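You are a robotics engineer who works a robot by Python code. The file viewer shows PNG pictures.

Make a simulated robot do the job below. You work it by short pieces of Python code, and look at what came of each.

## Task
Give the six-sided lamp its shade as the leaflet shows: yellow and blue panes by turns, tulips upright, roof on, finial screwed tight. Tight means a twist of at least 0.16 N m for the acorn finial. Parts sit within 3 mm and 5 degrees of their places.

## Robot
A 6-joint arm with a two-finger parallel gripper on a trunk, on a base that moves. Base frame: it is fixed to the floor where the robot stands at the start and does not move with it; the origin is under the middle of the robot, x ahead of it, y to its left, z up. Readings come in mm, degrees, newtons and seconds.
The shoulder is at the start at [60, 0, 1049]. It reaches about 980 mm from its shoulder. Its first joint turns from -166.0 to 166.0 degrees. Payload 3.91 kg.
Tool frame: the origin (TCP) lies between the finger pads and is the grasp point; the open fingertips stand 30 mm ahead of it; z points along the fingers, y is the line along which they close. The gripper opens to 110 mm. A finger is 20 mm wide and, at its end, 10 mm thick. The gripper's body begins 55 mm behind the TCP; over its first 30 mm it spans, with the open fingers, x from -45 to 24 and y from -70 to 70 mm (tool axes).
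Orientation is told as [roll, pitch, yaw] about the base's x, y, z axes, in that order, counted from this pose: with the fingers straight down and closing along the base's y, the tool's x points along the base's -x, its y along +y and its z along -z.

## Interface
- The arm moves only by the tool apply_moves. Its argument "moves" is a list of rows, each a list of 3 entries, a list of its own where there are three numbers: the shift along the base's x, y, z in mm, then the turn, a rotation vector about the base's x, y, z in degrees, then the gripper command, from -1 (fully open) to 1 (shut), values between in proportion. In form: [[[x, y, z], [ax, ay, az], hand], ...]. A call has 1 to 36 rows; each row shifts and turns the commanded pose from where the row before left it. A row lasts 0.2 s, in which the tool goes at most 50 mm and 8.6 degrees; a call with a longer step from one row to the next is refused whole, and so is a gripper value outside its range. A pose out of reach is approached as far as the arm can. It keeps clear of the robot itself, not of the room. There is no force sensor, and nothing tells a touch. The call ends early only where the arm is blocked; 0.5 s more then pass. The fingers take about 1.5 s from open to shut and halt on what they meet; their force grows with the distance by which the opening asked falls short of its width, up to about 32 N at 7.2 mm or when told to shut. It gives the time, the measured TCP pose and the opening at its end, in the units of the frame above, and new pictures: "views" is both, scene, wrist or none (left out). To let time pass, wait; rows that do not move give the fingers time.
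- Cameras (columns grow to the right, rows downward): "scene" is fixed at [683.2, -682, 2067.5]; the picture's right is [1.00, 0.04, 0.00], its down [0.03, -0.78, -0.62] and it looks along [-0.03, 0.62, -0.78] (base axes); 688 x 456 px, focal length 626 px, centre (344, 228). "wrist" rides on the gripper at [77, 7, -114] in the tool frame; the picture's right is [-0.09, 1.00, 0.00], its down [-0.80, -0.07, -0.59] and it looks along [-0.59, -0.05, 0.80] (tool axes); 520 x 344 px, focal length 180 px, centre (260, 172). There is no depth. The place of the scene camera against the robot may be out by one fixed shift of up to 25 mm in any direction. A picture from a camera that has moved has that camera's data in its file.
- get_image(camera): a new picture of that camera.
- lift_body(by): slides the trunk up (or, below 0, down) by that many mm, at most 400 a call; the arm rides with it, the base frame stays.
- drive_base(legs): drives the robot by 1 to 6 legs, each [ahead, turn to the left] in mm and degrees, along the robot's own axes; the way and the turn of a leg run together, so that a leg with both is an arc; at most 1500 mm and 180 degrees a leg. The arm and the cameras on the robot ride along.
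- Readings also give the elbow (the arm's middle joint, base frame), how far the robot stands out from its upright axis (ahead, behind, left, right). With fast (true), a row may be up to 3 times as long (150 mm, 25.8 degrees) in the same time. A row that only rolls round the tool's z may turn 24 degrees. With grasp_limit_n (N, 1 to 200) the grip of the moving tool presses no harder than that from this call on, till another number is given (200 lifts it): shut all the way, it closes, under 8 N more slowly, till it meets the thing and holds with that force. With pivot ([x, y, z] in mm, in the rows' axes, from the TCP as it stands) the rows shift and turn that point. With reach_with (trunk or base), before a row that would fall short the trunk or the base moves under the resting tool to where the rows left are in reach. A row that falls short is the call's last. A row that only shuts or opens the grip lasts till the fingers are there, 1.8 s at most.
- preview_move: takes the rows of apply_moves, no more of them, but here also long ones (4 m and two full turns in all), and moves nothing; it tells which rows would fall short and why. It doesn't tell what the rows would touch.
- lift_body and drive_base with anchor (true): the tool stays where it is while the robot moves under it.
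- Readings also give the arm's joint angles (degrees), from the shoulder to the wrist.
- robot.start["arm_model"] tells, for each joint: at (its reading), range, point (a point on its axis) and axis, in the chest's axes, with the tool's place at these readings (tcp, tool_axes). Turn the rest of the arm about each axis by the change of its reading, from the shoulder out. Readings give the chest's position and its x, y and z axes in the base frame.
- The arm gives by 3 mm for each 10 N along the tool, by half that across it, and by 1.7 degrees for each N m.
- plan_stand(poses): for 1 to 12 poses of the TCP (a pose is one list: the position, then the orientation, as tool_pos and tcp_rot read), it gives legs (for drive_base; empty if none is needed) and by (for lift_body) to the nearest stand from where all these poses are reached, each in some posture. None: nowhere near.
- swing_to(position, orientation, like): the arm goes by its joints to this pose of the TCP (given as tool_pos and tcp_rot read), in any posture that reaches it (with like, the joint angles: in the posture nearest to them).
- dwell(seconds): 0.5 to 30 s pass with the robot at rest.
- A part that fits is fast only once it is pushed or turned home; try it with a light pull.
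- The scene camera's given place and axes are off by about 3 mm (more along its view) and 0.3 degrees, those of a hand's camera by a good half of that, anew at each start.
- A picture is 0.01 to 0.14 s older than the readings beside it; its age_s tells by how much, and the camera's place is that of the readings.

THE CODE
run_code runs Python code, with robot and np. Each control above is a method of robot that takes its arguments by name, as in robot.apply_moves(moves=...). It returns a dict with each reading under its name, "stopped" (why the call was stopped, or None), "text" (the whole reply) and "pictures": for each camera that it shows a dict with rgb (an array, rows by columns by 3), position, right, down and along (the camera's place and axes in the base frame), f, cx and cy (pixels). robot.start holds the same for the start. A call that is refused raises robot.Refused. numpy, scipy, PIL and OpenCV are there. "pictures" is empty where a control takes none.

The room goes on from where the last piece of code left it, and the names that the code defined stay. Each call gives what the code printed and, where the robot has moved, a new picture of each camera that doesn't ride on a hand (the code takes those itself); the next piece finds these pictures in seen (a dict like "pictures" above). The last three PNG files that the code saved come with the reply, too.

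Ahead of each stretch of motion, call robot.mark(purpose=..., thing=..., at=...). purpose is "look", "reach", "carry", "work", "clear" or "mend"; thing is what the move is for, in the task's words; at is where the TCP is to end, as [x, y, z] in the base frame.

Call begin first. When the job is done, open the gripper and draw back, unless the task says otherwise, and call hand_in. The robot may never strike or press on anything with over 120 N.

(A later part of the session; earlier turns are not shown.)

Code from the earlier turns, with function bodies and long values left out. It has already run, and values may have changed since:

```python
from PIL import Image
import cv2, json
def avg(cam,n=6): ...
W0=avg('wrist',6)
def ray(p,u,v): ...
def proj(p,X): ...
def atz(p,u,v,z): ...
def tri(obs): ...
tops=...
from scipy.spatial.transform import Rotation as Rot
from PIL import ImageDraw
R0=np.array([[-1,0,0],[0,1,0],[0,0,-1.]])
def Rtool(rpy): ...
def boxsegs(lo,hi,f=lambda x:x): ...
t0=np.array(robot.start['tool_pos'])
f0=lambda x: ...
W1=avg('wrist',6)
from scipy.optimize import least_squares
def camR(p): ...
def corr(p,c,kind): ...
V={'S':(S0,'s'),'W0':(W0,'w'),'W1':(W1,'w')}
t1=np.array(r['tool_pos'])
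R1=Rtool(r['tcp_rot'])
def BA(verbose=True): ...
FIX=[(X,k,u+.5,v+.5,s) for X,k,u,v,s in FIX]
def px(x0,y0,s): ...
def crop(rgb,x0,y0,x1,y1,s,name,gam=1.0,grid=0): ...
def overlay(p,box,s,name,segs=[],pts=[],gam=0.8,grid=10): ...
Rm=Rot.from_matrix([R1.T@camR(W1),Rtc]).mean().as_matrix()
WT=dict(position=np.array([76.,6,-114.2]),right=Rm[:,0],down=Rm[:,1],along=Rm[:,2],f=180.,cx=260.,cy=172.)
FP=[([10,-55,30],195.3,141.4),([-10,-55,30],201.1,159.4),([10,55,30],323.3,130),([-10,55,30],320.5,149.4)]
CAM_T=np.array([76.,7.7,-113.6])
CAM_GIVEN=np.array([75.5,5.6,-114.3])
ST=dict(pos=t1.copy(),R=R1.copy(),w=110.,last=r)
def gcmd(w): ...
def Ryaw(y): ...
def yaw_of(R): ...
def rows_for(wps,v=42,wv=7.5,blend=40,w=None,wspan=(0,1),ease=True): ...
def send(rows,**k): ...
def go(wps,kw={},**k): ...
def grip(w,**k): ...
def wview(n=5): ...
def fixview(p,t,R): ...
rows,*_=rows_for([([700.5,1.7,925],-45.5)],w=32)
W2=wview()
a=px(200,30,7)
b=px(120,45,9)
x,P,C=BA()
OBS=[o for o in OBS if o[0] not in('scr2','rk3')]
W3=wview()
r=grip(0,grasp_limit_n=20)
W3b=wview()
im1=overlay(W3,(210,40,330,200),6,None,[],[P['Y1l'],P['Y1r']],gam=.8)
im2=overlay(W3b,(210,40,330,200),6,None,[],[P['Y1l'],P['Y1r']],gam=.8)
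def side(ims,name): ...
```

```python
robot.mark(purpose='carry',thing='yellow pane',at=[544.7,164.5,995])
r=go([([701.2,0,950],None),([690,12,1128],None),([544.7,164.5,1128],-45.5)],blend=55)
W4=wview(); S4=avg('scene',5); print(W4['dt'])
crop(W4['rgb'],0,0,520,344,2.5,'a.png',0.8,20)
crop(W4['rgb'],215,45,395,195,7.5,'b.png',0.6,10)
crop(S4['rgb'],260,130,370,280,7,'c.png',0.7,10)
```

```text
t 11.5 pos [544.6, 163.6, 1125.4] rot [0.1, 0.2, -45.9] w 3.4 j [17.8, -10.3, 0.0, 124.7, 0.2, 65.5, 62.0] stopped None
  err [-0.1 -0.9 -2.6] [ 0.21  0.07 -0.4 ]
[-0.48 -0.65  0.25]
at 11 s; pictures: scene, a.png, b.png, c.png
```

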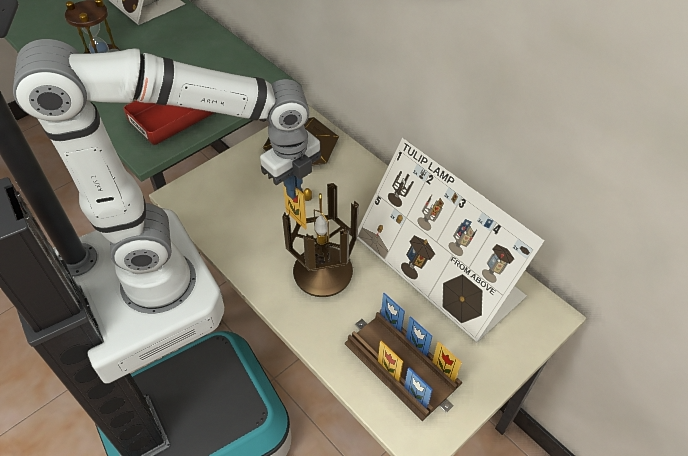

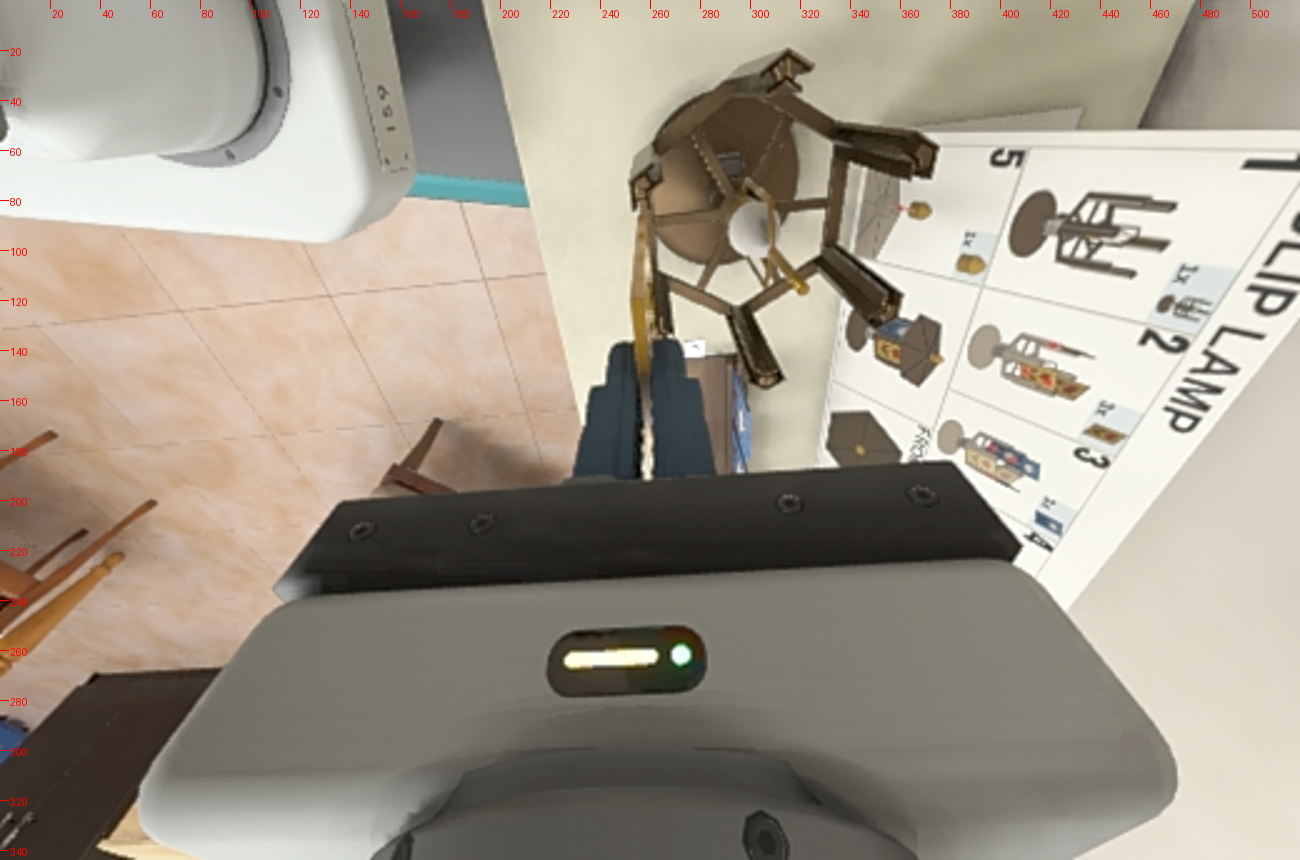

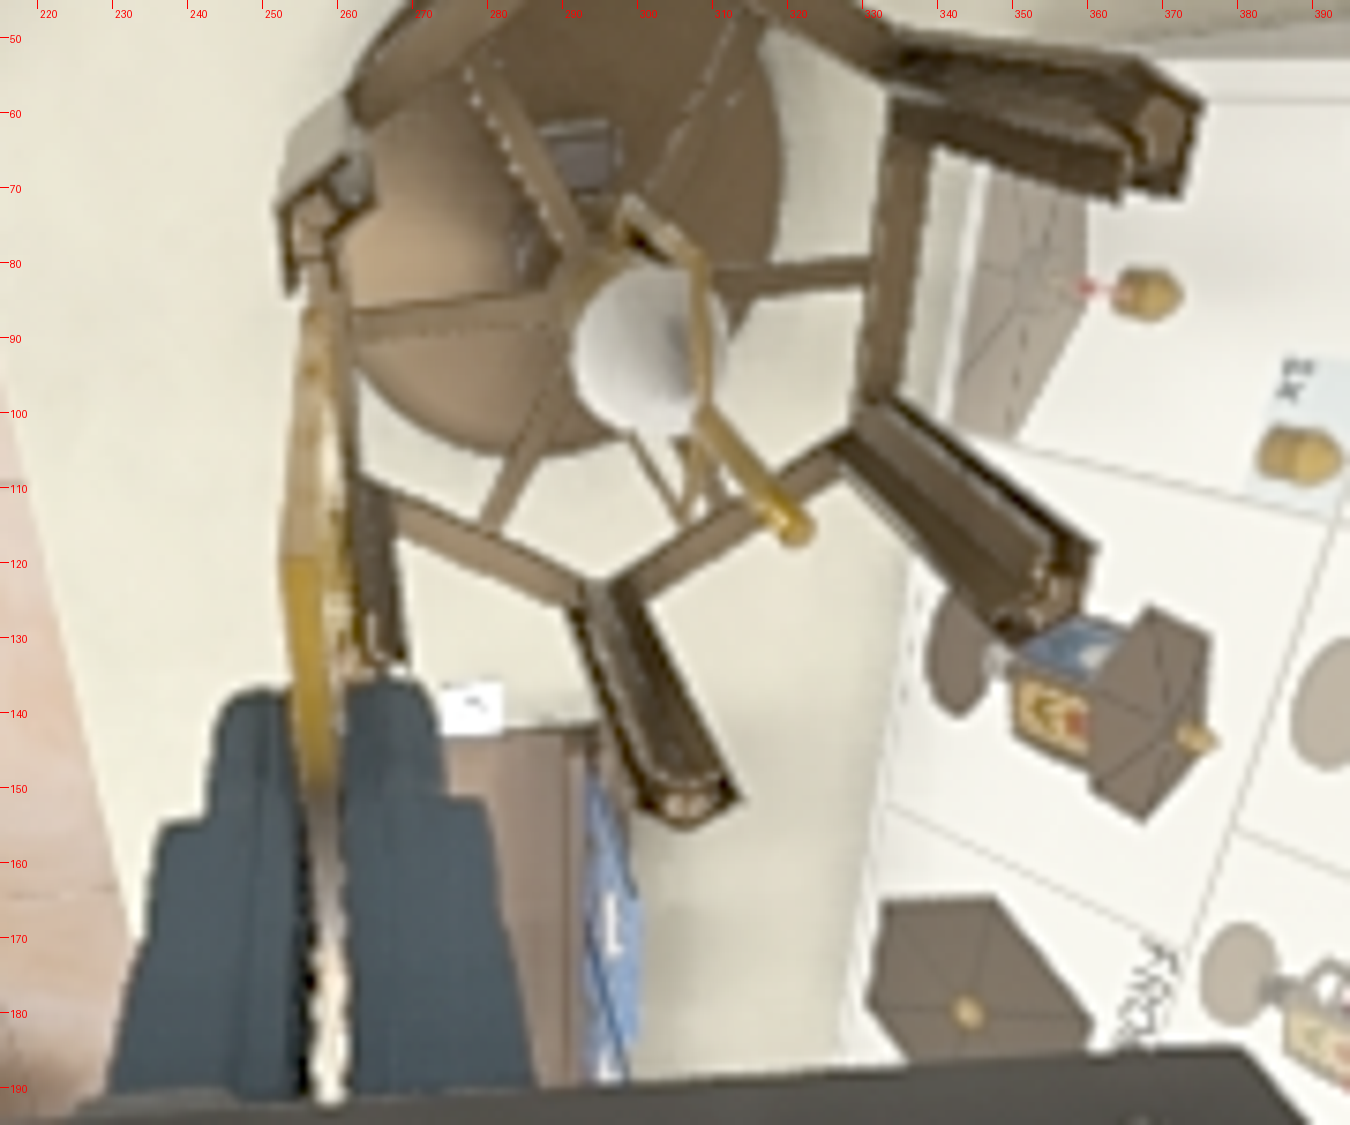

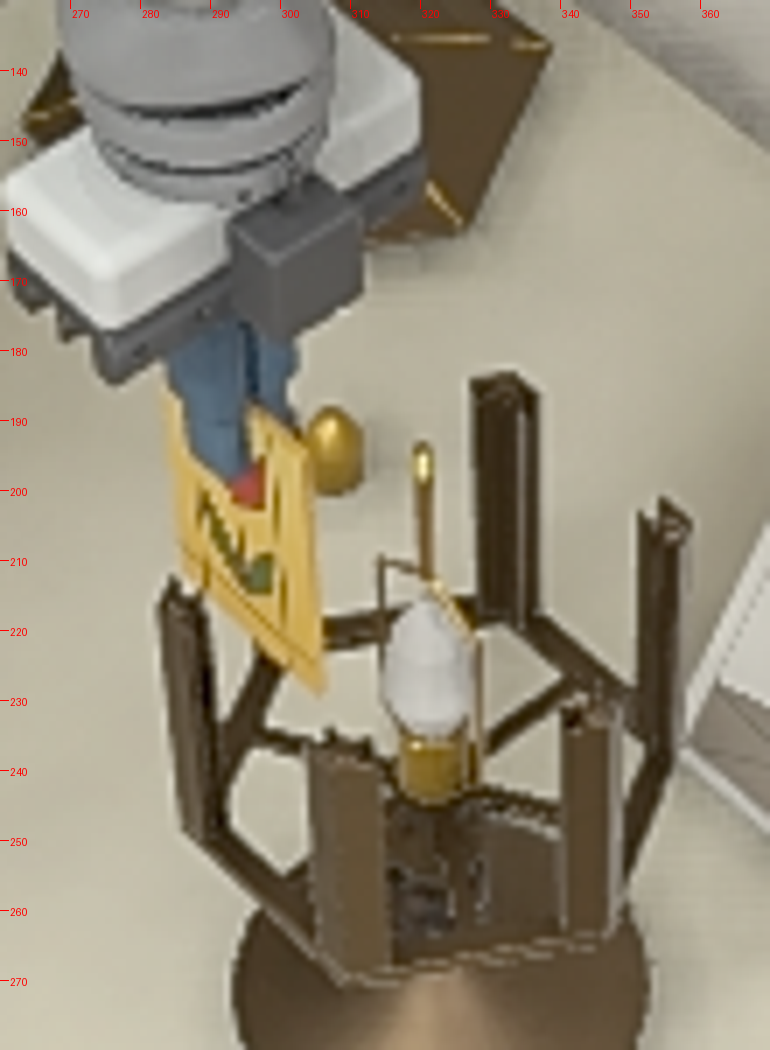

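```python
W4=wview(12)
def cropL(rgb,x0,y0,x1,y1,s,gam=.6,grid=5):
    a=(255*(rgb/255.)**gam).astype(np.uint8)
    im=Image.fromarray(a).crop((x0,y0,x1,y1)).resize((int((x1-x0)*s),int((y1-y0)*s)),Image.LANCZOS)
    d=ImageDraw.Draw(im)
    for x in range((x0//grid+1)*grid,x1,grid):
        d.line([((x-x0)*s,0),((x-x0)*s,8)],fill=(255,0,0)); d.text(((x-x0)*s+2,8),str(x),fill=(255,0,0))
    for y in range((y0//grid+1)*grid,y1,grid):
        d.line([(0,(y-y0)*s),(8,(y-y0)*s)],fill=(255,0,0)); d.text((10,(y-y0)*s-4),str(y),fill=(255,0,0))
    return im
side([cropL(W4['rgb'],243,55,278,100,16),cropL(W4['rgb'],298,12,333,57,16)],'a.png')
side([cropL(W4['rgb'],345,42,380,82,14),cropL(W4['rgb'],335,102,370,142,14),cropL(W4['rgb'],287,125,322,165,14)],'b.png')
crop(W4['rgb'],240,10,390,165,8,'c.png',0.6,10)
```

```text
at 11 s; pictures: a.png, b.png, c.png
```

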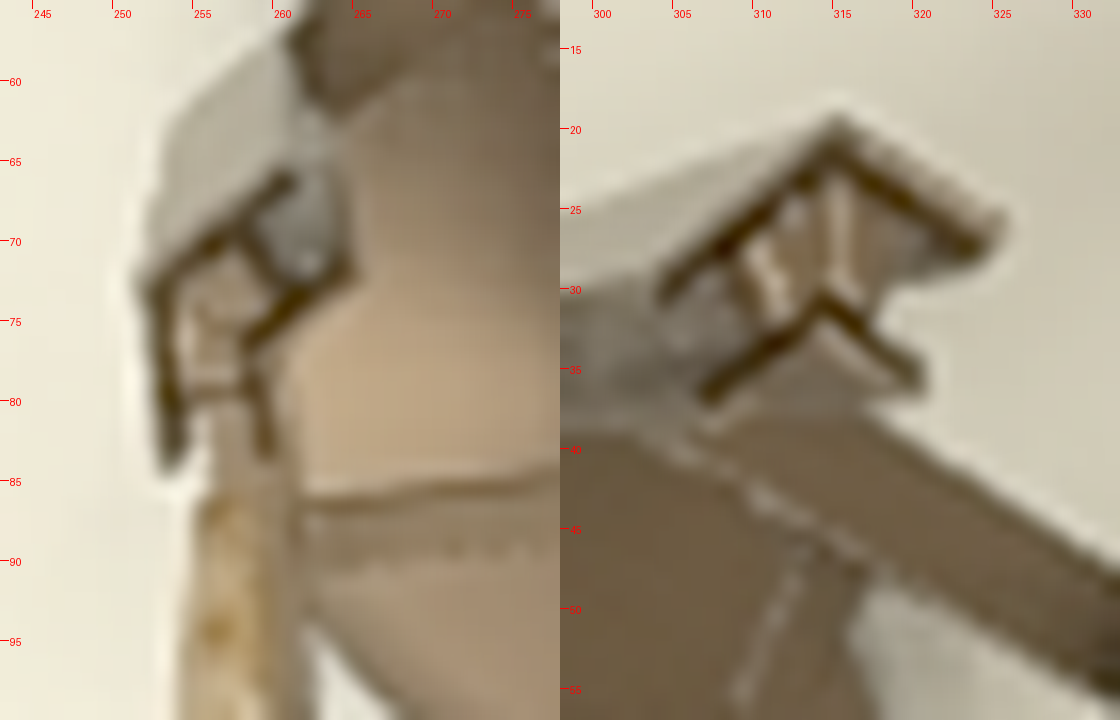

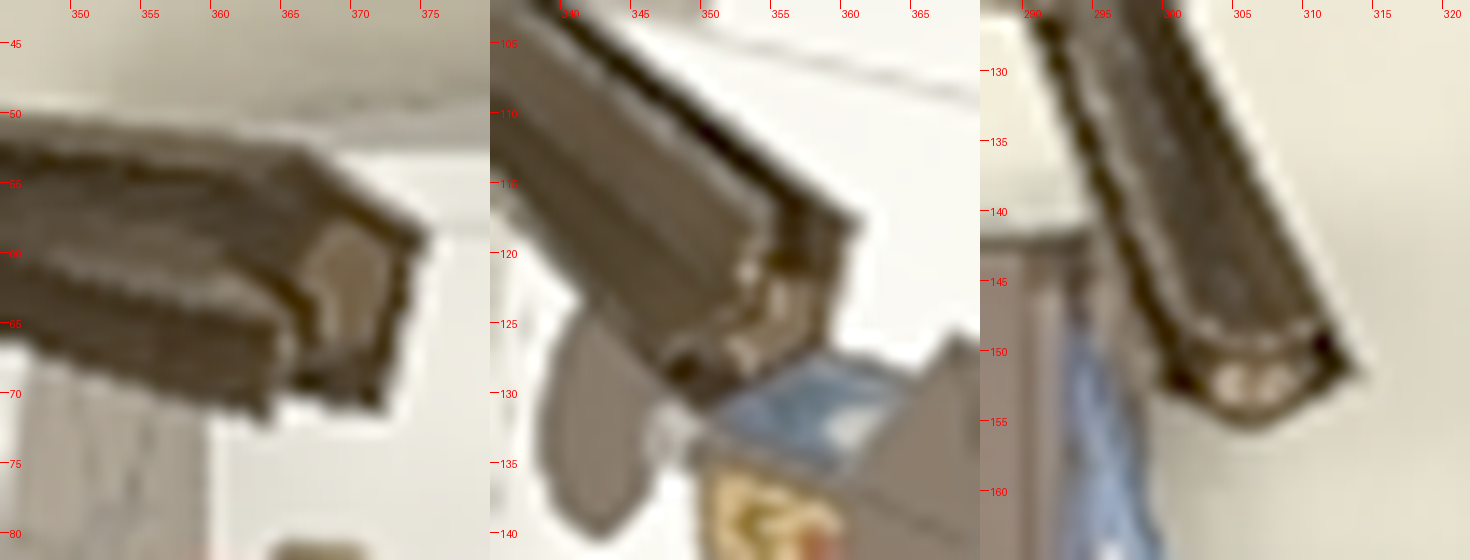

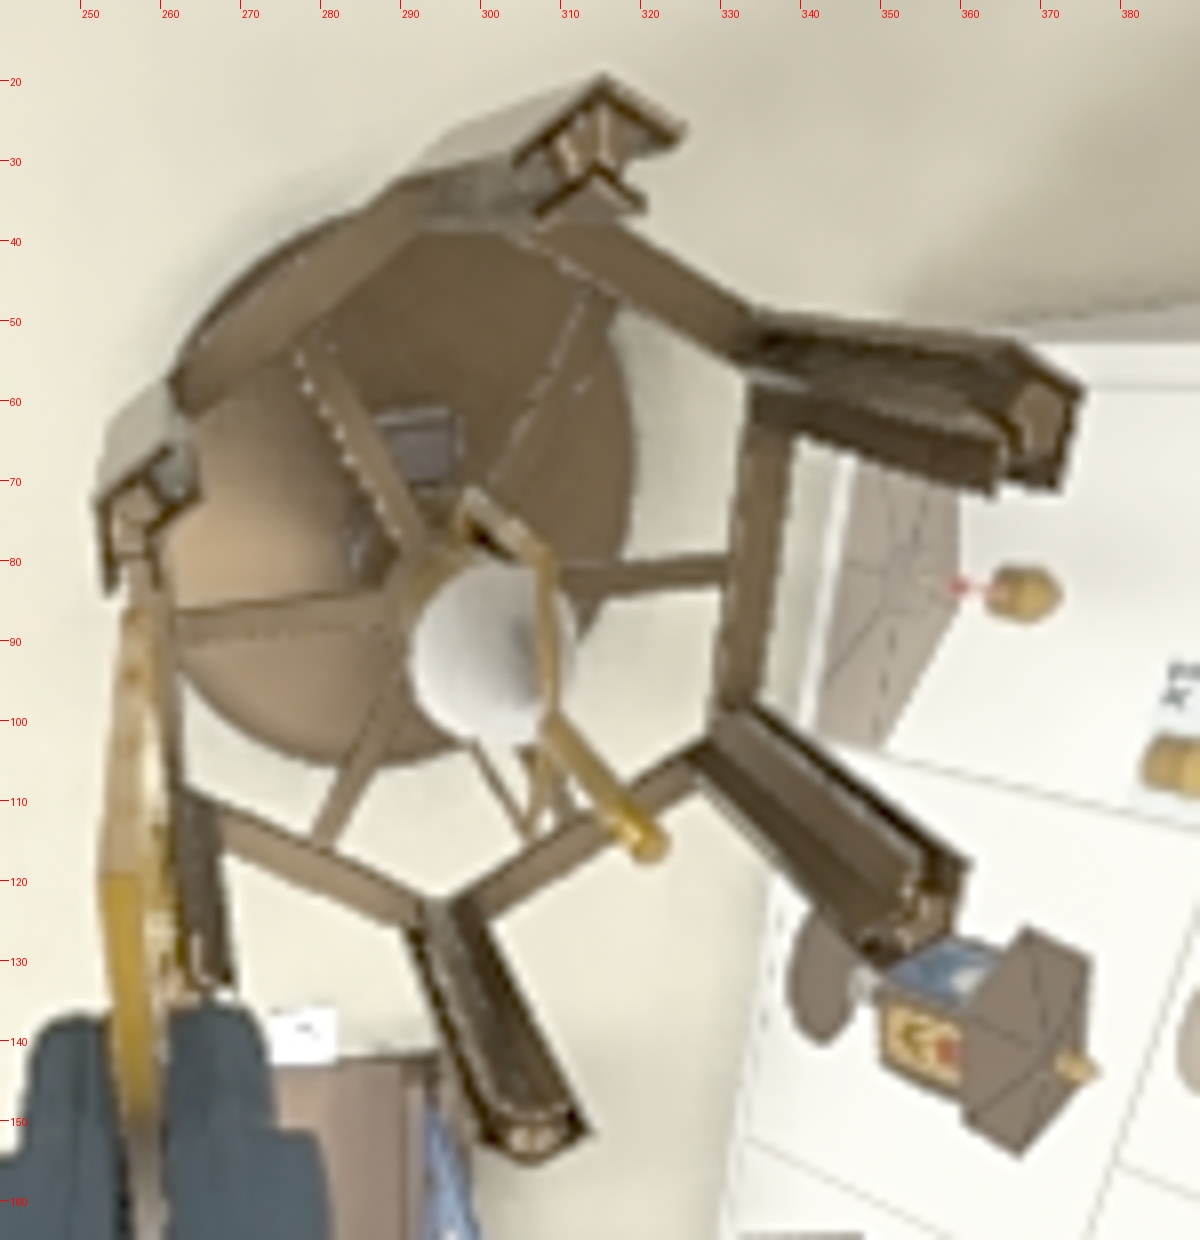

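```python
V['W4']=(W4,'w')
ANG=dict(D=0,C=60,B=120,A=180,F=240,E=300)
def u2(a): a=np.radians(a); return np.array([np.cos(a),np.sin(a),0])
def lamp_pt(L,name):
    cx,cy,th,zt,Ro,wl,zr=L[:7]; c=np.array([cx,cy,zt])
    if name=='rod': return np.array([cx,cy,zr])
    a=th+ANG[name[0]]; X=c+Ro*u2(a)
    if len(name)==1: return X
    Y=c+Ro*u2(th+ANG[name[1]]); return X+(Y-X)*wl/Ro
LOBS=[(n,'W4',u,v,.4) for n,(u,v) in dict(A=(251.8,72.3),AF=(253.0,84.7),AB=(261,65.3),B=(315.4,19.7),BA=(303.5,29.8),BC=(325.8,25.8),C=(375.7,58.7),CB=(366.5,52.4),CD=(372.5,71.6),D=(358.8,127.3),DC=(361.6,117.5),DE=(350,131.6),E=(306.3,155.9),ED=(314.3,151.8),EF=(299.7,152.3),rod=(321,115.6)).items()]
b=px(285,10,8)
LOBS+=[(n,'W1',*b(*w),.4) for n,w in dict(A=(1088,84),AB=(1122,180),B=(1270,570),BA=(1243,502),BC=(1203,660),C=(902,1040),CB=(950,978),CD=(828,1056),F=(437,298),FA=(533,265),E=(200,848),ED=(243,905),rod=(895,824)).items()]
a=px(270,170,8)
LOBS+=[(n,'S',*a(*w),.6) for n,w in dict(A=(101,375),F=(310,555),D=(712,272),C=(508,104),rod=(402,191),DC=(675,248),AB=(118,337)).items()]
OBS=[o for o in OBS if o[0] not in('rod','At','Ft')]
def BA(verbose=True,L0=[594,214,14.5,986,86,15,1043]):
    names=sorted({o[0] for o in OBS}); wv=[k for k in V if V[k][1]=='w']
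    X0=[tri([(V[o[1]][0],o[2],o[3]) for o in OBS if o[0]==n])[0] for n in names]
    def cams(x):
        C={}
        for k,(p,kd) in V.items():
            C[k]=corr(p,x[:6],'s') if kd=='s' else corr(p,x[6:12]+x[12+6*wv.index(k):18+6*wv.index(k)],'w')
        return C
    n0=12+6*len(wv); n1=n0+7
    def res(x):
        C=cams(x); P=dict(zip(names,x[n1:].reshape(-1,3))); out=[x[:3]/12,x[3:6]/.3,x[6:9]/.8,x[9:12]/.17,x[12:n0]/np.tile([.35,.35,.35,.06,.06,.06],len(wv))]
        for n,k,u,v,s in OBS: out.append((proj(C[k],P[n])-[u,v])/s)
        for n,k,u,v,s in LOBS: out.append((proj(C[k],lamp_pt(x[n0:n1],n))-[u,v])/s)
        for X,k,u,v,s in FIX: out.append((proj(C[k],X)-[u,v])/s)
        q=corr(WT,x[6:12],'w')
        for X,u,v in FP: out.append((proj(q,np.array(X)*[.93,1,.97])-[u,v])/[.4,.8])
        return np.concatenate(out)
    s=least_squares(res,np.r_[np.zeros(n0),L0,np.ravel(X0)],loss='soft_l1')
    x=s.x; P=dict(zip(names,x[n1:].reshape(-1,3))); C=cams(x); L=x[n0:n1]
    print('scene',x[:6],'wrist',x[6:12],'cost',s.cost,'\nlamp',L,np.sqrt(np.diag(np.linalg.inv(s.jac.T@s.jac)))[n0:n1])
    if verbose:
        for k in V: print(k,[(n,np.round(proj(C[k],lamp_pt(L,n))-[u,v],1).tolist()) for n,kk,u,v,s_ in LOBS if kk==k])
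    return x,P,C,L
x,P,C,L=BA()
def rectify(p,c,ex,ey,hw,hh,s,gam=.6):
    X,Y=np.meshgrid((np.arange(int(2*hw*s))+.5)/s-hw,(np.arange(int(2*hh*s))+.5)/s-hh)
    uv=proj(p,c+X[...,None]*ex-Y[...,None]*ey)-.5
    im=cv2.remap(p['rgb'],uv[...,0].astype(np.float32),uv[...,1].astype(np.float32),cv2.INTER_LANCZOS4)
    return Image.fromarray((255*(im/255.)**gam).astype(np.uint8))
def postview(p,n,L,s=14):
    # face from post n going counter-clockwise; picture up = outward normal
    a=L[2]+ANG[n]+30; en=u2(a); et=u2(a-90)
    c=np.array([L[0],L[1],L[3]])+72*en+38*et
    im=rectify(p,c,et,en,17,15,s); d=ImageDraw.Draw(im)
    for k in range(60,86,5): d.line([(0,(15+72-k)*s),(10,(15+72-k)*s)],fill=(255,0,0)); d.text((12,(15+72-k)*s-4),str(k),fill=(255,0,0))
    for k in range(25,55,5): d.line([((17+k-38)*s,0),((17+k-38)*s,10)],fill=(255,0,0)); d.text(((17+k-38)*s,12),str(k),fill=(255,0,0))
    return im
side([postview(C['W4'],n,L) for n in 'ABC'],'a.png'); side([postview(C['W1'],n,L) for n in 'FAB'],'b.png')
```

```text
scene [-6.96  7.35 -8.59 -0.23  0.33 -0.17] wrist [ 0.27  0.    0.18 -0.05 -0.09  0.05] cost 31.558031471711 
lamp [ 594.44  213.77   14.57  985.05   86.03   13.81 1039.01] [0.44 0.47 0.13 0.97 0.28 0.16 0.95]
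S [('A', [0.1, -0.5]), ('F', [-0.9, 0.2]), ('D', [-0.3, 0.2]), ('C', [-0.3, -0.1]), ('rod', [0.2, 0.4]), ('DC', [0.1, -0.3]), ('AB', [0.2, -0.3])]
W0 []
W1 [('A', [-0.2, 0.3]), ('AB', [-0.2, -0.5]), ('B', [-0.0, 0.2]), ('BA', [0.2, 0.2]), ('BC', [-0.3, -0.1]), ('C', [0.2, 0.0]), ('CB', [0.4, -0.2]), ('CD', [-0.1, 0.1]), ('F', [-0.0, -0.6]), ('FA', [0.3, -0.4]), ('E', [-0.3, 0.8]), ('ED', [-0.0, 0.1]), ('rod', [0.1, 0.1])]
W2 []
W4 [('A', [0.0, 0.2]), ('AF', [0.2, -0.1]), ('AB', [-0.2, -0.3]), ('B', [-0.1, 0.1]), ('BA', [0.3, -0.5]), ('BC', [0.0, 0.7]), ('C', [-0.3, -0.3]), ('CB', [0.1, 0.4]), ('CD', [-0.2, -0.1]), ('D', [0.4, -0.6]), ('DC', [-0.2, 0.1]), ('DE', [-0.0, 0.2]), ('E', [0.4, 0.0]), ('ED', [0.1, -0.2]), ('EF', [-0.2, 0.6]), ('rod', [0.0, -0.2])]
at 11 s; pictures: a.png, b.png
```

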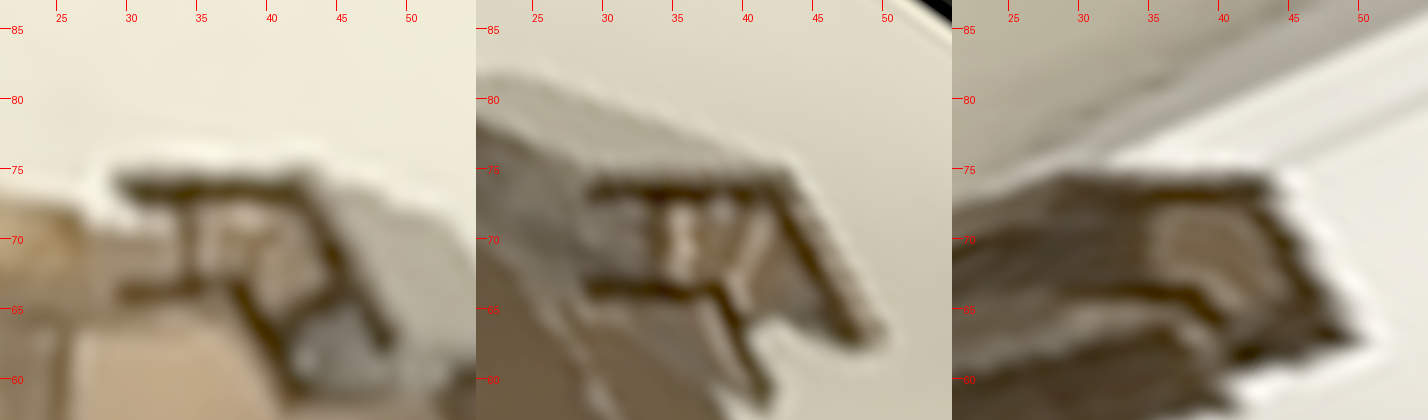

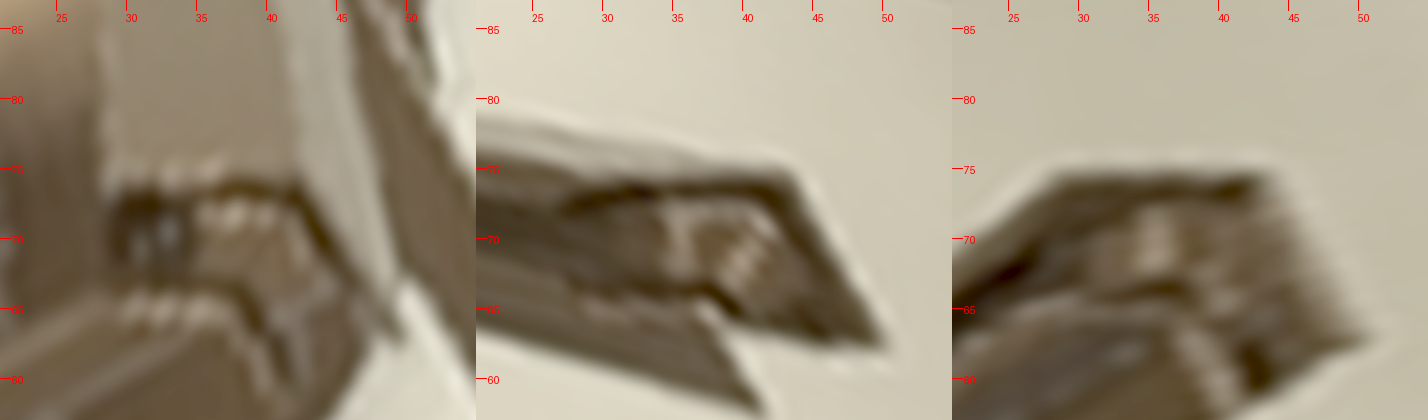

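```python
cw=x[6:12].copy(); cs=x[:6].copy()
WTc=corr(WT,cw,'w')
def toolray_atx(u,v,xx):
    o,d=ray(WTc,u,v); return o+d*(xx-o[0])/d[0]
def toolray_atz(u,v,z): return atz(WTc,u,v,z)
print('top',toolray_atx(255.4,119.5,33),toolray_atz(255.4,119.5,5.5),toolray_atz(252.3,119.5,5.5),toolray_atz(258.5,119.5,5.5))
for z in (105,110,115,120): print('bot',toolray_atz(257.3,86,z),toolray_atz(255.2,86,z),toolray_atz(259.4,86,z))
Sc=corr(S4,cs,'s')
def panesegs(t,R,x0=0,zt=5.5,h=108,wd=66,th=4): return boxsegs([x0-wd/2,-th/2,zt],[x0+wd/2,th/2,zt+h],lambda X:t+R@X)
def lampsegs(L):
    out=[]
    for k in range(6):
        a=L[2]+30+60*k;en=u2(a);et=u2(a-90);c=np.array([L[0],L[1],L[3]])
        for s in(-1,1):
            out+=[(c+72.6*en+s*29.2*et,c+72.6*en+s*34*et,(0,255,255)),(c+67*en+s*29.2*et,c+67*en+s*34*et,(0,255,255)),(c+67*en+s*34*et,c+72.6*en+s*34*et,(0,255,255))]
    return out
side([overlay(Sc,(275,175,325,245),14,None,panesegs(W4['t'],W4['R'])+lampsegs(L),gam=.8,grid=5),overlay(C['W4'],(240,65,275,135),14,None,panesegs(W4['t'],W4['R'])+lampsegs(L),gam=.8,grid=5)],'a.png')
side([cropL(S4['rgb'],275,175,325,245,14,.8),cropL(W4['rgb'],240,65,275,135,14,.9)],'b.png')
```

```text
top [33.    0.89  4.11] [32.49  0.81  5.5 ] [32.68 -1.28  5.5 ] [32.3  2.9  5.5]
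bot [ 34.03   1.02 105.  ] [ 34.25  -1.32 105.  ] [ 33.82   3.35 105.  ]
bot [ 33.08   0.86 110.  ] [ 33.3   -1.53 110.  ] [ 32.86   3.24 110.  ]
bot [ 32.12   0.7  115.  ] [ 32.34  -1.74 115.  ] [ 31.89   3.14 115.  ]
bot [ 31.16   0.54 120.  ] [ 31.39  -1.95 120.  ] [ 30.93   3.03 120.  ]
at 11 s; pictures: a.png, b.png
```

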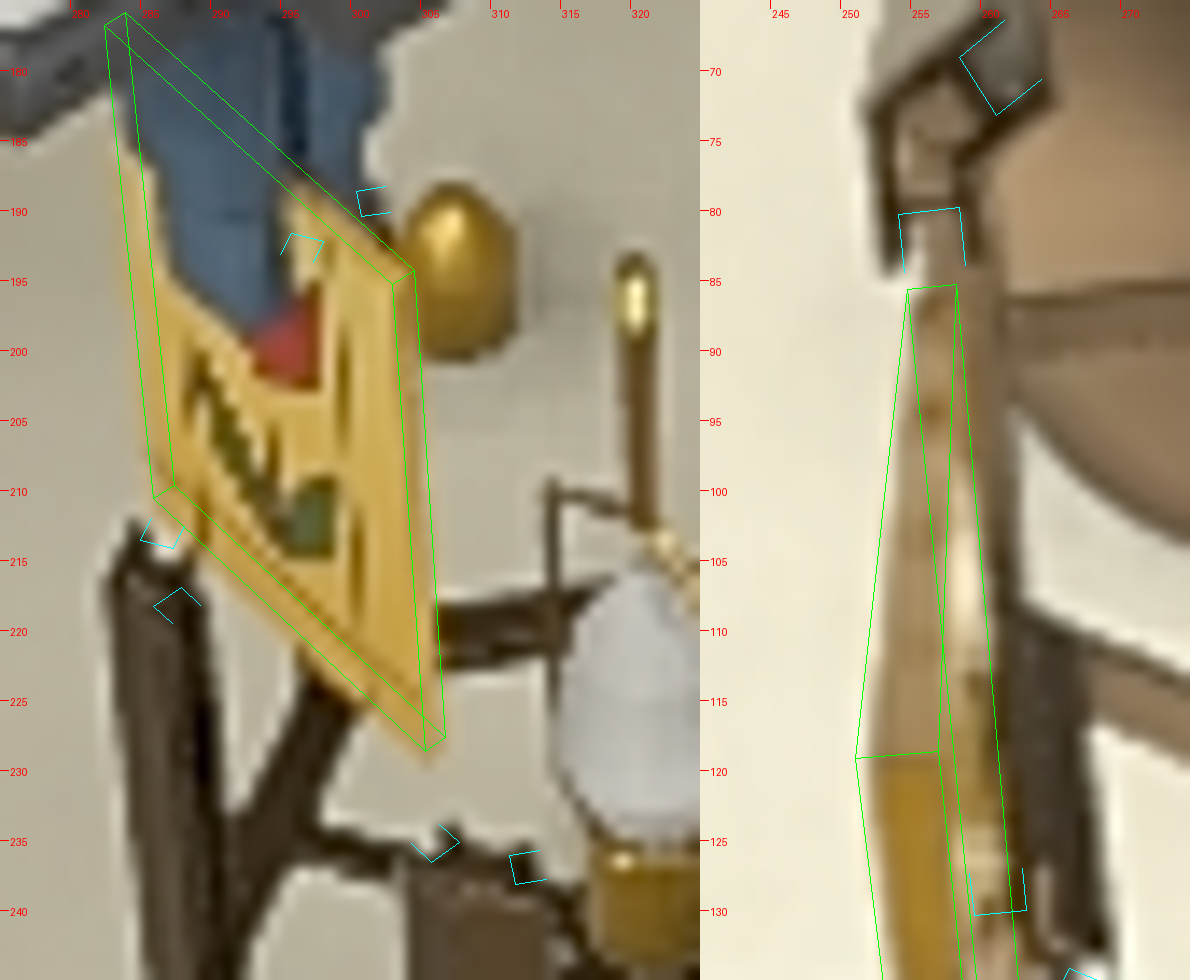

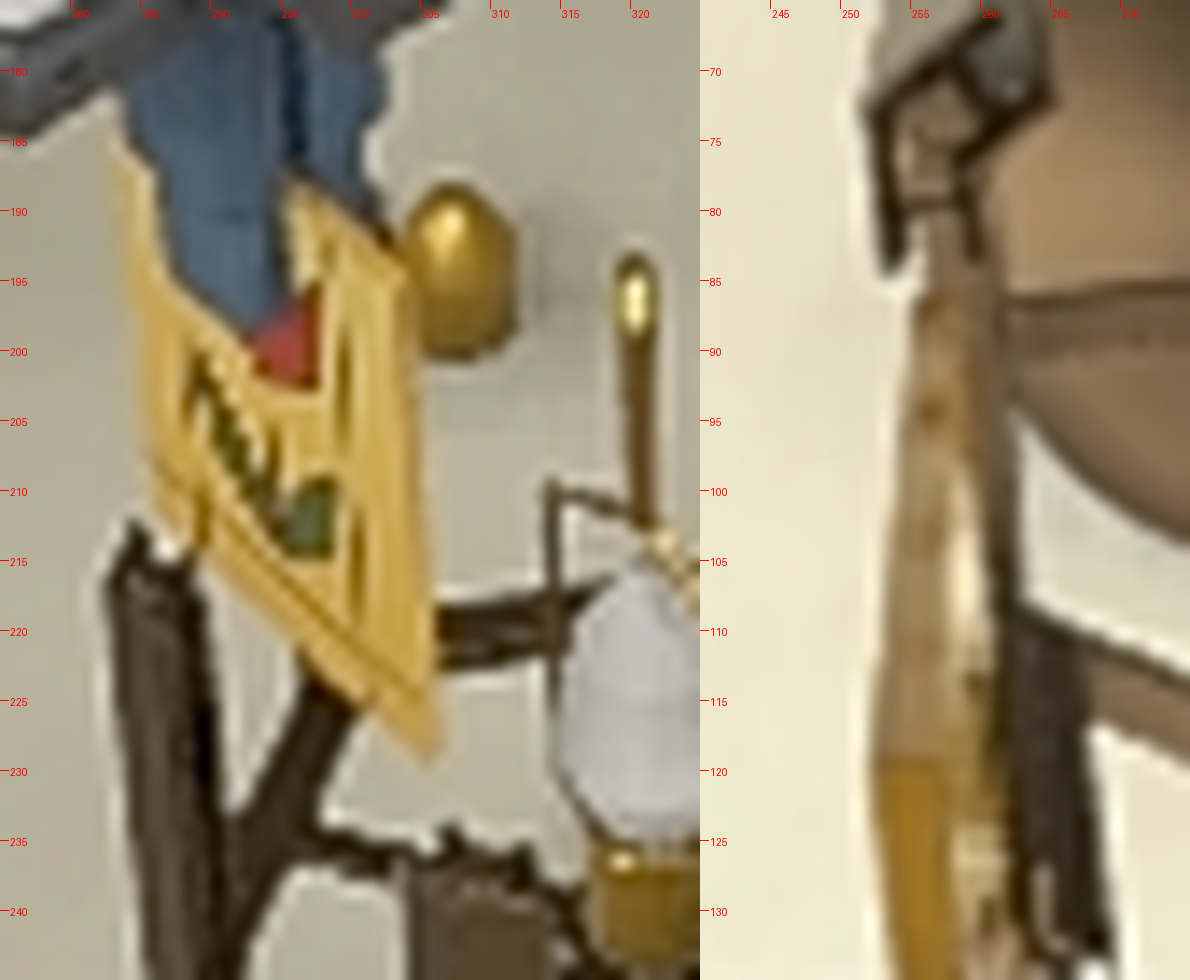

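```python
APO=69.8
def face(n):
    a=L[2]+30+60*round((n-L[2]-30)/60); return np.array([L[0],L[1],L[3]])+APO*u2(a),a
def pane_err(W,n,off=(-.8,.7,117)):
    c,a=face(n); B=W['t']+W['R']@np.array(off); e=B-c
    R=W['R']; yerr=(yaw_of(R)-(a-90)+90)%180-90
    print('bottom err world',e,'tool x,y',(R.T@e)[:2],'yaw err',round(yerr,2),'tilt',np.degrees(R[:2,2]))
    return e,yerr
def gview(W,n,name,off=(-.8,.7,117)):
    Wc=corr(W,cw,'w'); t=W['t']+W['R']@np.array([0,off[1],0])
    side([cropL(W['rgb'],240,65,275,135,14,.8),overlay(Wc,(240,65,275,135),14,None,panesegs(t,W['R'],off[0],off[2]-111.5,111.5)+lampsegs(L),gam=.8,grid=5)],name)
pane_err(W4,224)
r=go([([543.6,165.0,1104],-45.3)],v=20)
W5=wview(8); pane_err(W5,224); gview(W5,224,'a.png')
```

```text
bottom err world [ 1.45 -0.2  23.1 ] tool x,y [-1.09  0.96] yaw err -0.46 tilt [0.01 0.21]
t 12.6 pos [543.9, 163.5, 1105.0] rot [0.0, 0.2, -45.3] w 3.4 j [17.7, -9.3, 0.0, 127.3, 0.3, 62.0, 61.6] stopped None
  err [ 0.3 -1.5  1. ] [0.14 0.14 0.  ]
bottom err world [-0.1   0.09  2.63] tool x,y [ 0.15 -0.01] yaw err 0.11 tilt [-0.12  0.23]
at 13 s; pictures: scene, a.png
```

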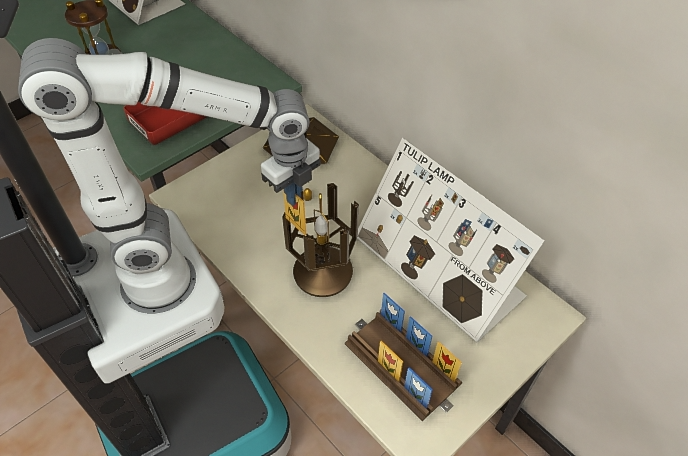

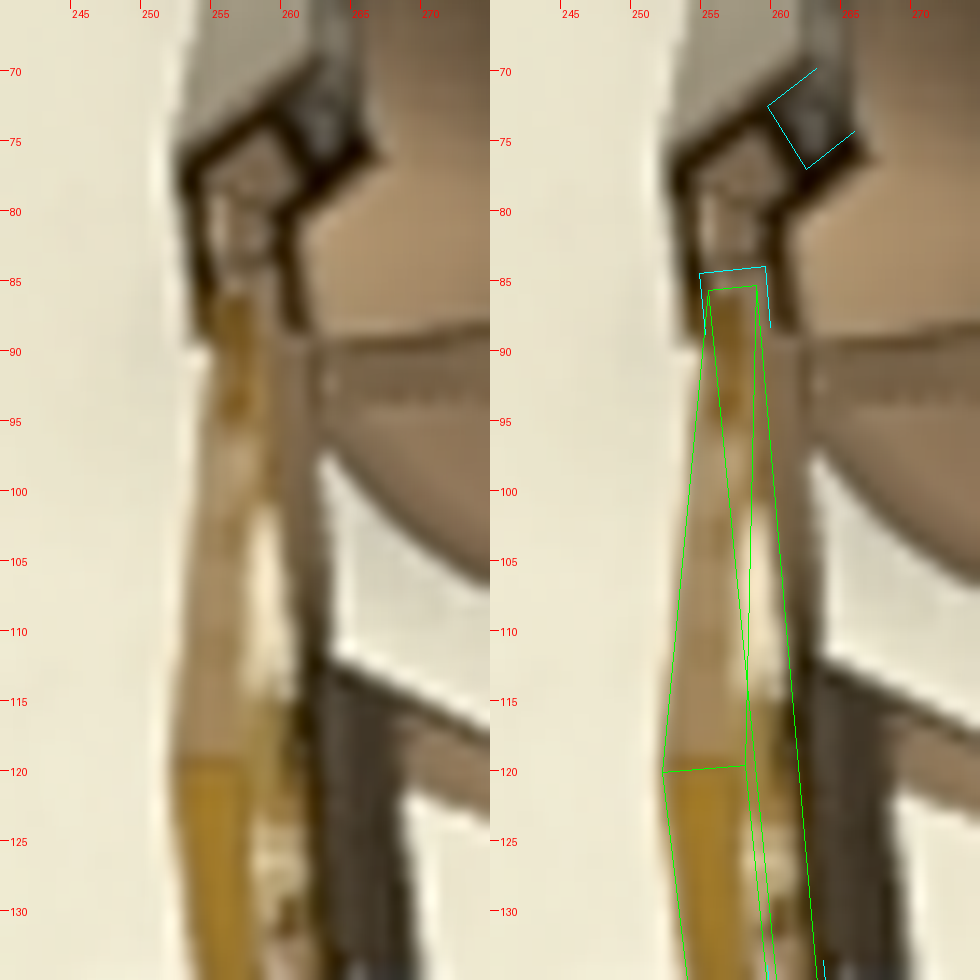

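```python
r=go([([543.6,165.8,1102.5],None),([543.6,165.8,1085],None)],v=8,blend=1)
W6=wview(6); pane_err(W6,224); gview(W6,224,'a.png')
```

```text
t 13.8 pos [544.0, 165.2, 1085.7] rot [0.1, 0.1, -45.3] w 3.4 j [17.5, -8.1, 0.0, 129.2, 0.2, 58.7, 61.8] stopped None
  err [ 0.4 -0.6  0.7] [ 0.14 -0.   -0.  ]
bottom err world [  0.37   0.94 -16.79] tool x,y [0.39 0.88] yaw err 0.12 tilt [0.07 0.15]
at 14 s; pictures: scene, a.png
```

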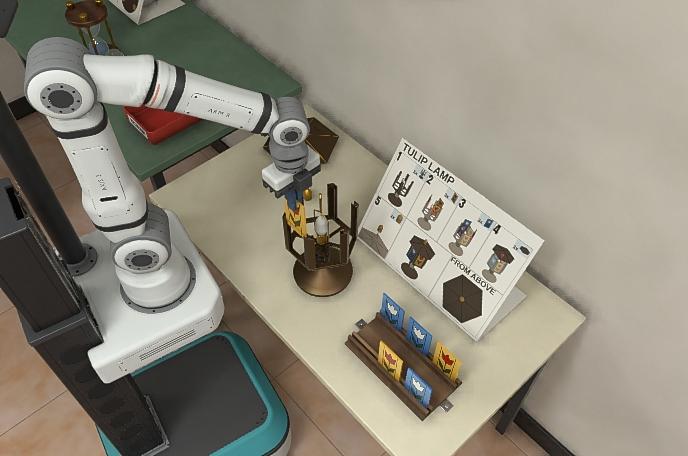

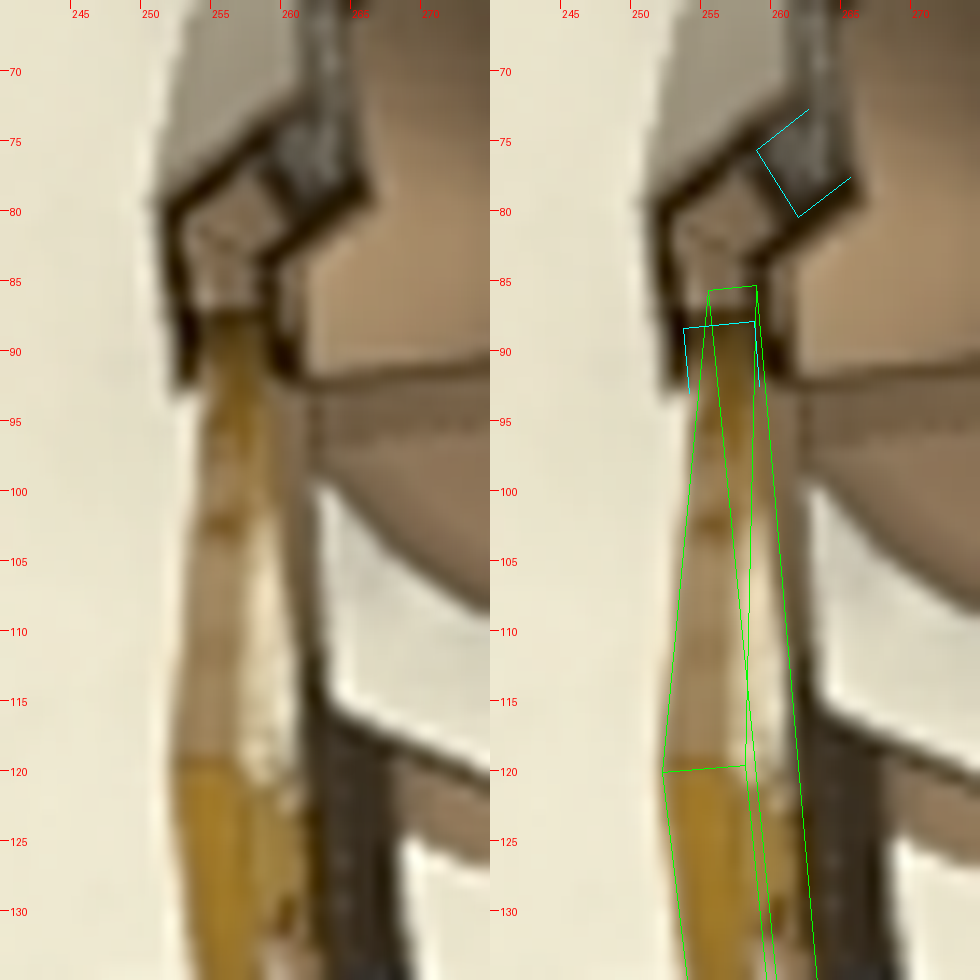

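```python
def hexsegs(L,apo,z,col=(0,255,0),th=None):
    c=np.array([L[0],L[1],z]);R=apo/np.cos(np.pi/6); th=L[2] if th is None else th
    return [(c+R*u2(th+60*k),c+R*u2(th+60*k+60),col) for k in range(6)]
overlay(C['W4'],(250,20,350,135),10,'a.png',hexsegs(L,65,873)+hexsegs(L,74.5,873))
overlay(C['W1'],(290,20,400,135),10,'b.png',hexsegs(L,65,873)+hexsegs(L,74.5,873))
overlay(C['S'],(275,205,365,280),12,'c.png',hexsegs(L,65,873)+hexsegs(L,74.5,873),gam=.6)
```

```text
at 14 s; pictures: a.png, b.png, c.png
```

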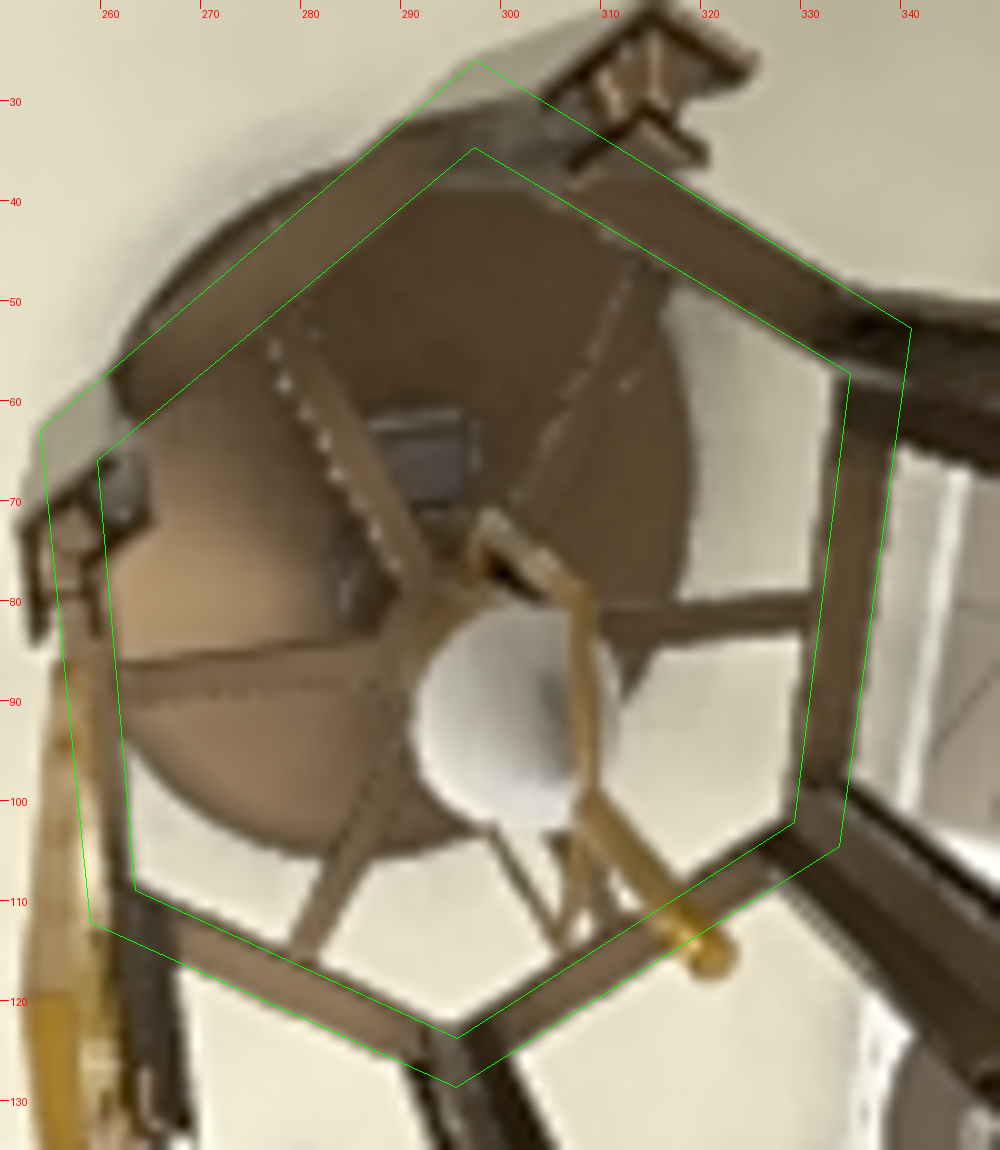

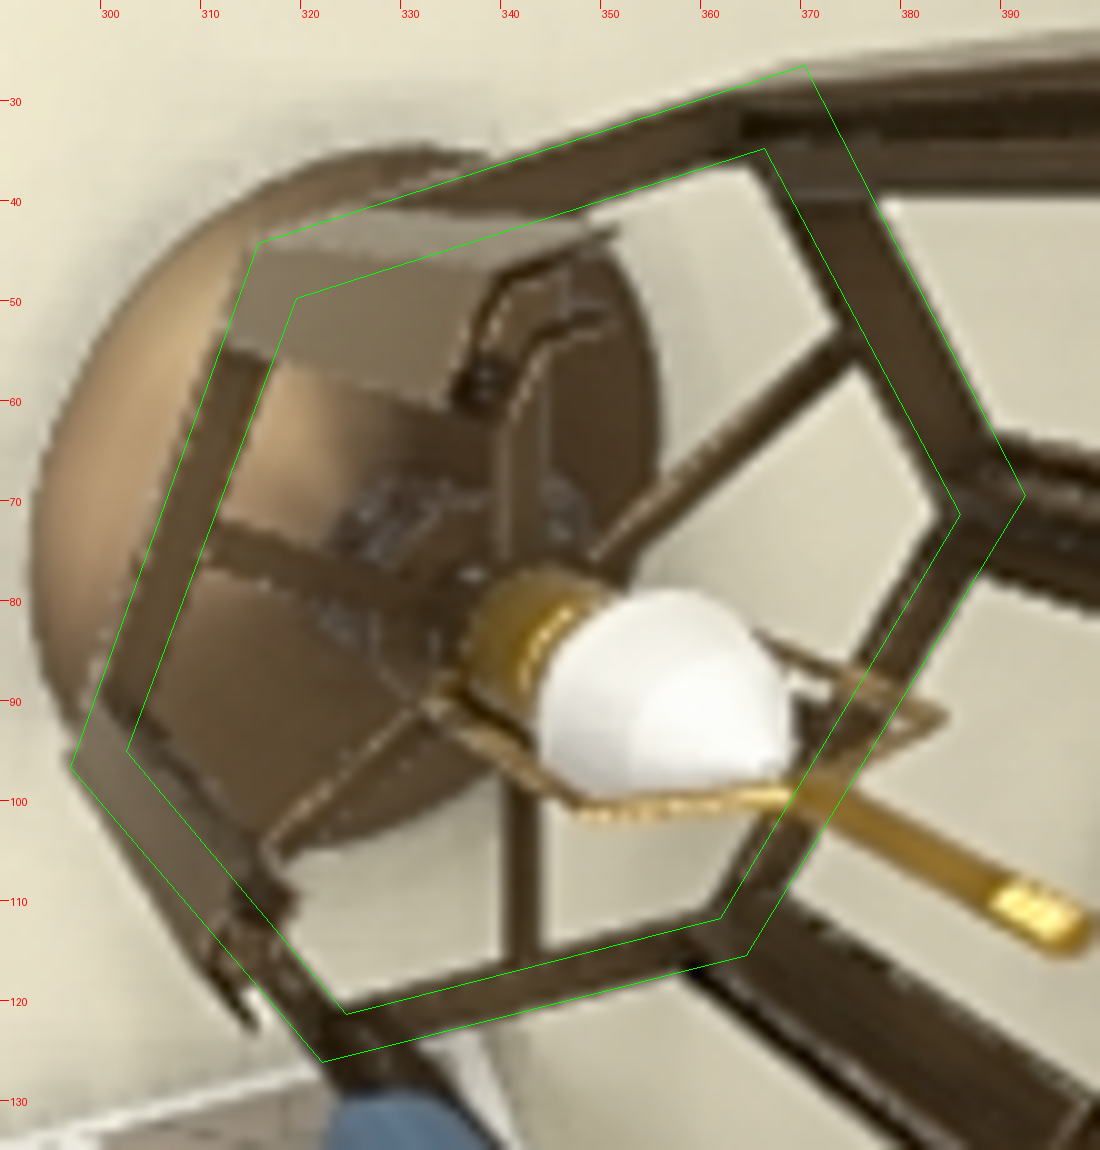

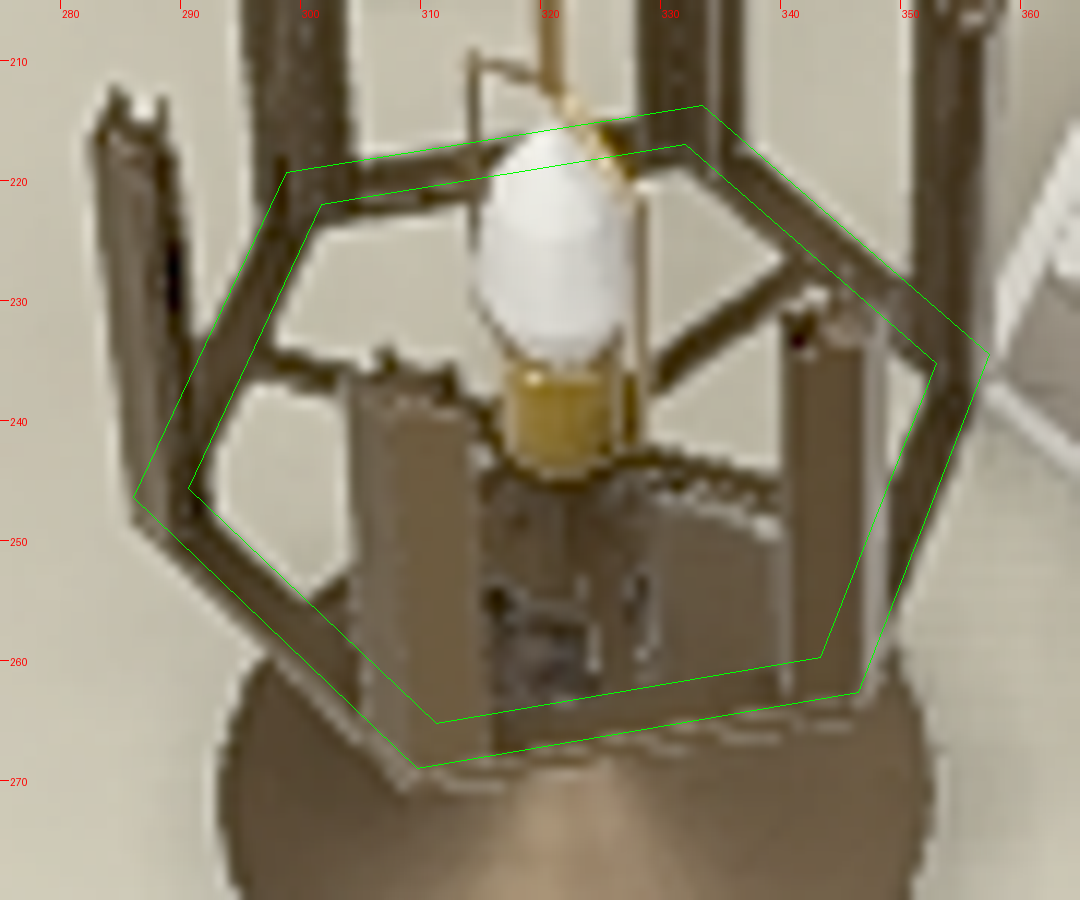

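```python
r=go([([543.5,165.4,1000],None),([543.5,165.4,987.5],None)],v=18,blend=3)
W7=wview(6); pane_err(W7,224); S7=avg('scene',4)
side([cropL(W7['rgb'],235,85,285,155,12,.8),cropL(S7['rgb'],275,205,335,280,11,.8)],'a.png')
```

```text
t 15.6 pos [545.3, 164.7, 989.1] rot [0.2, 0.1, -45.4] w 3.4 j [17.7, 1.2, 0.0, 137.6, 0.5, 41.1, 61.4] stopped None
  err [ 1.8 -0.7  1.6] [ 0.21 -0.07 -0.1 ]
bottom err world [   1.63    0.98 -113.26] tool x,y [-0.6   1.27] yaw err 0.02 tilt [0.16 0.26]
at 16 s; pictures: scene, a.png
```

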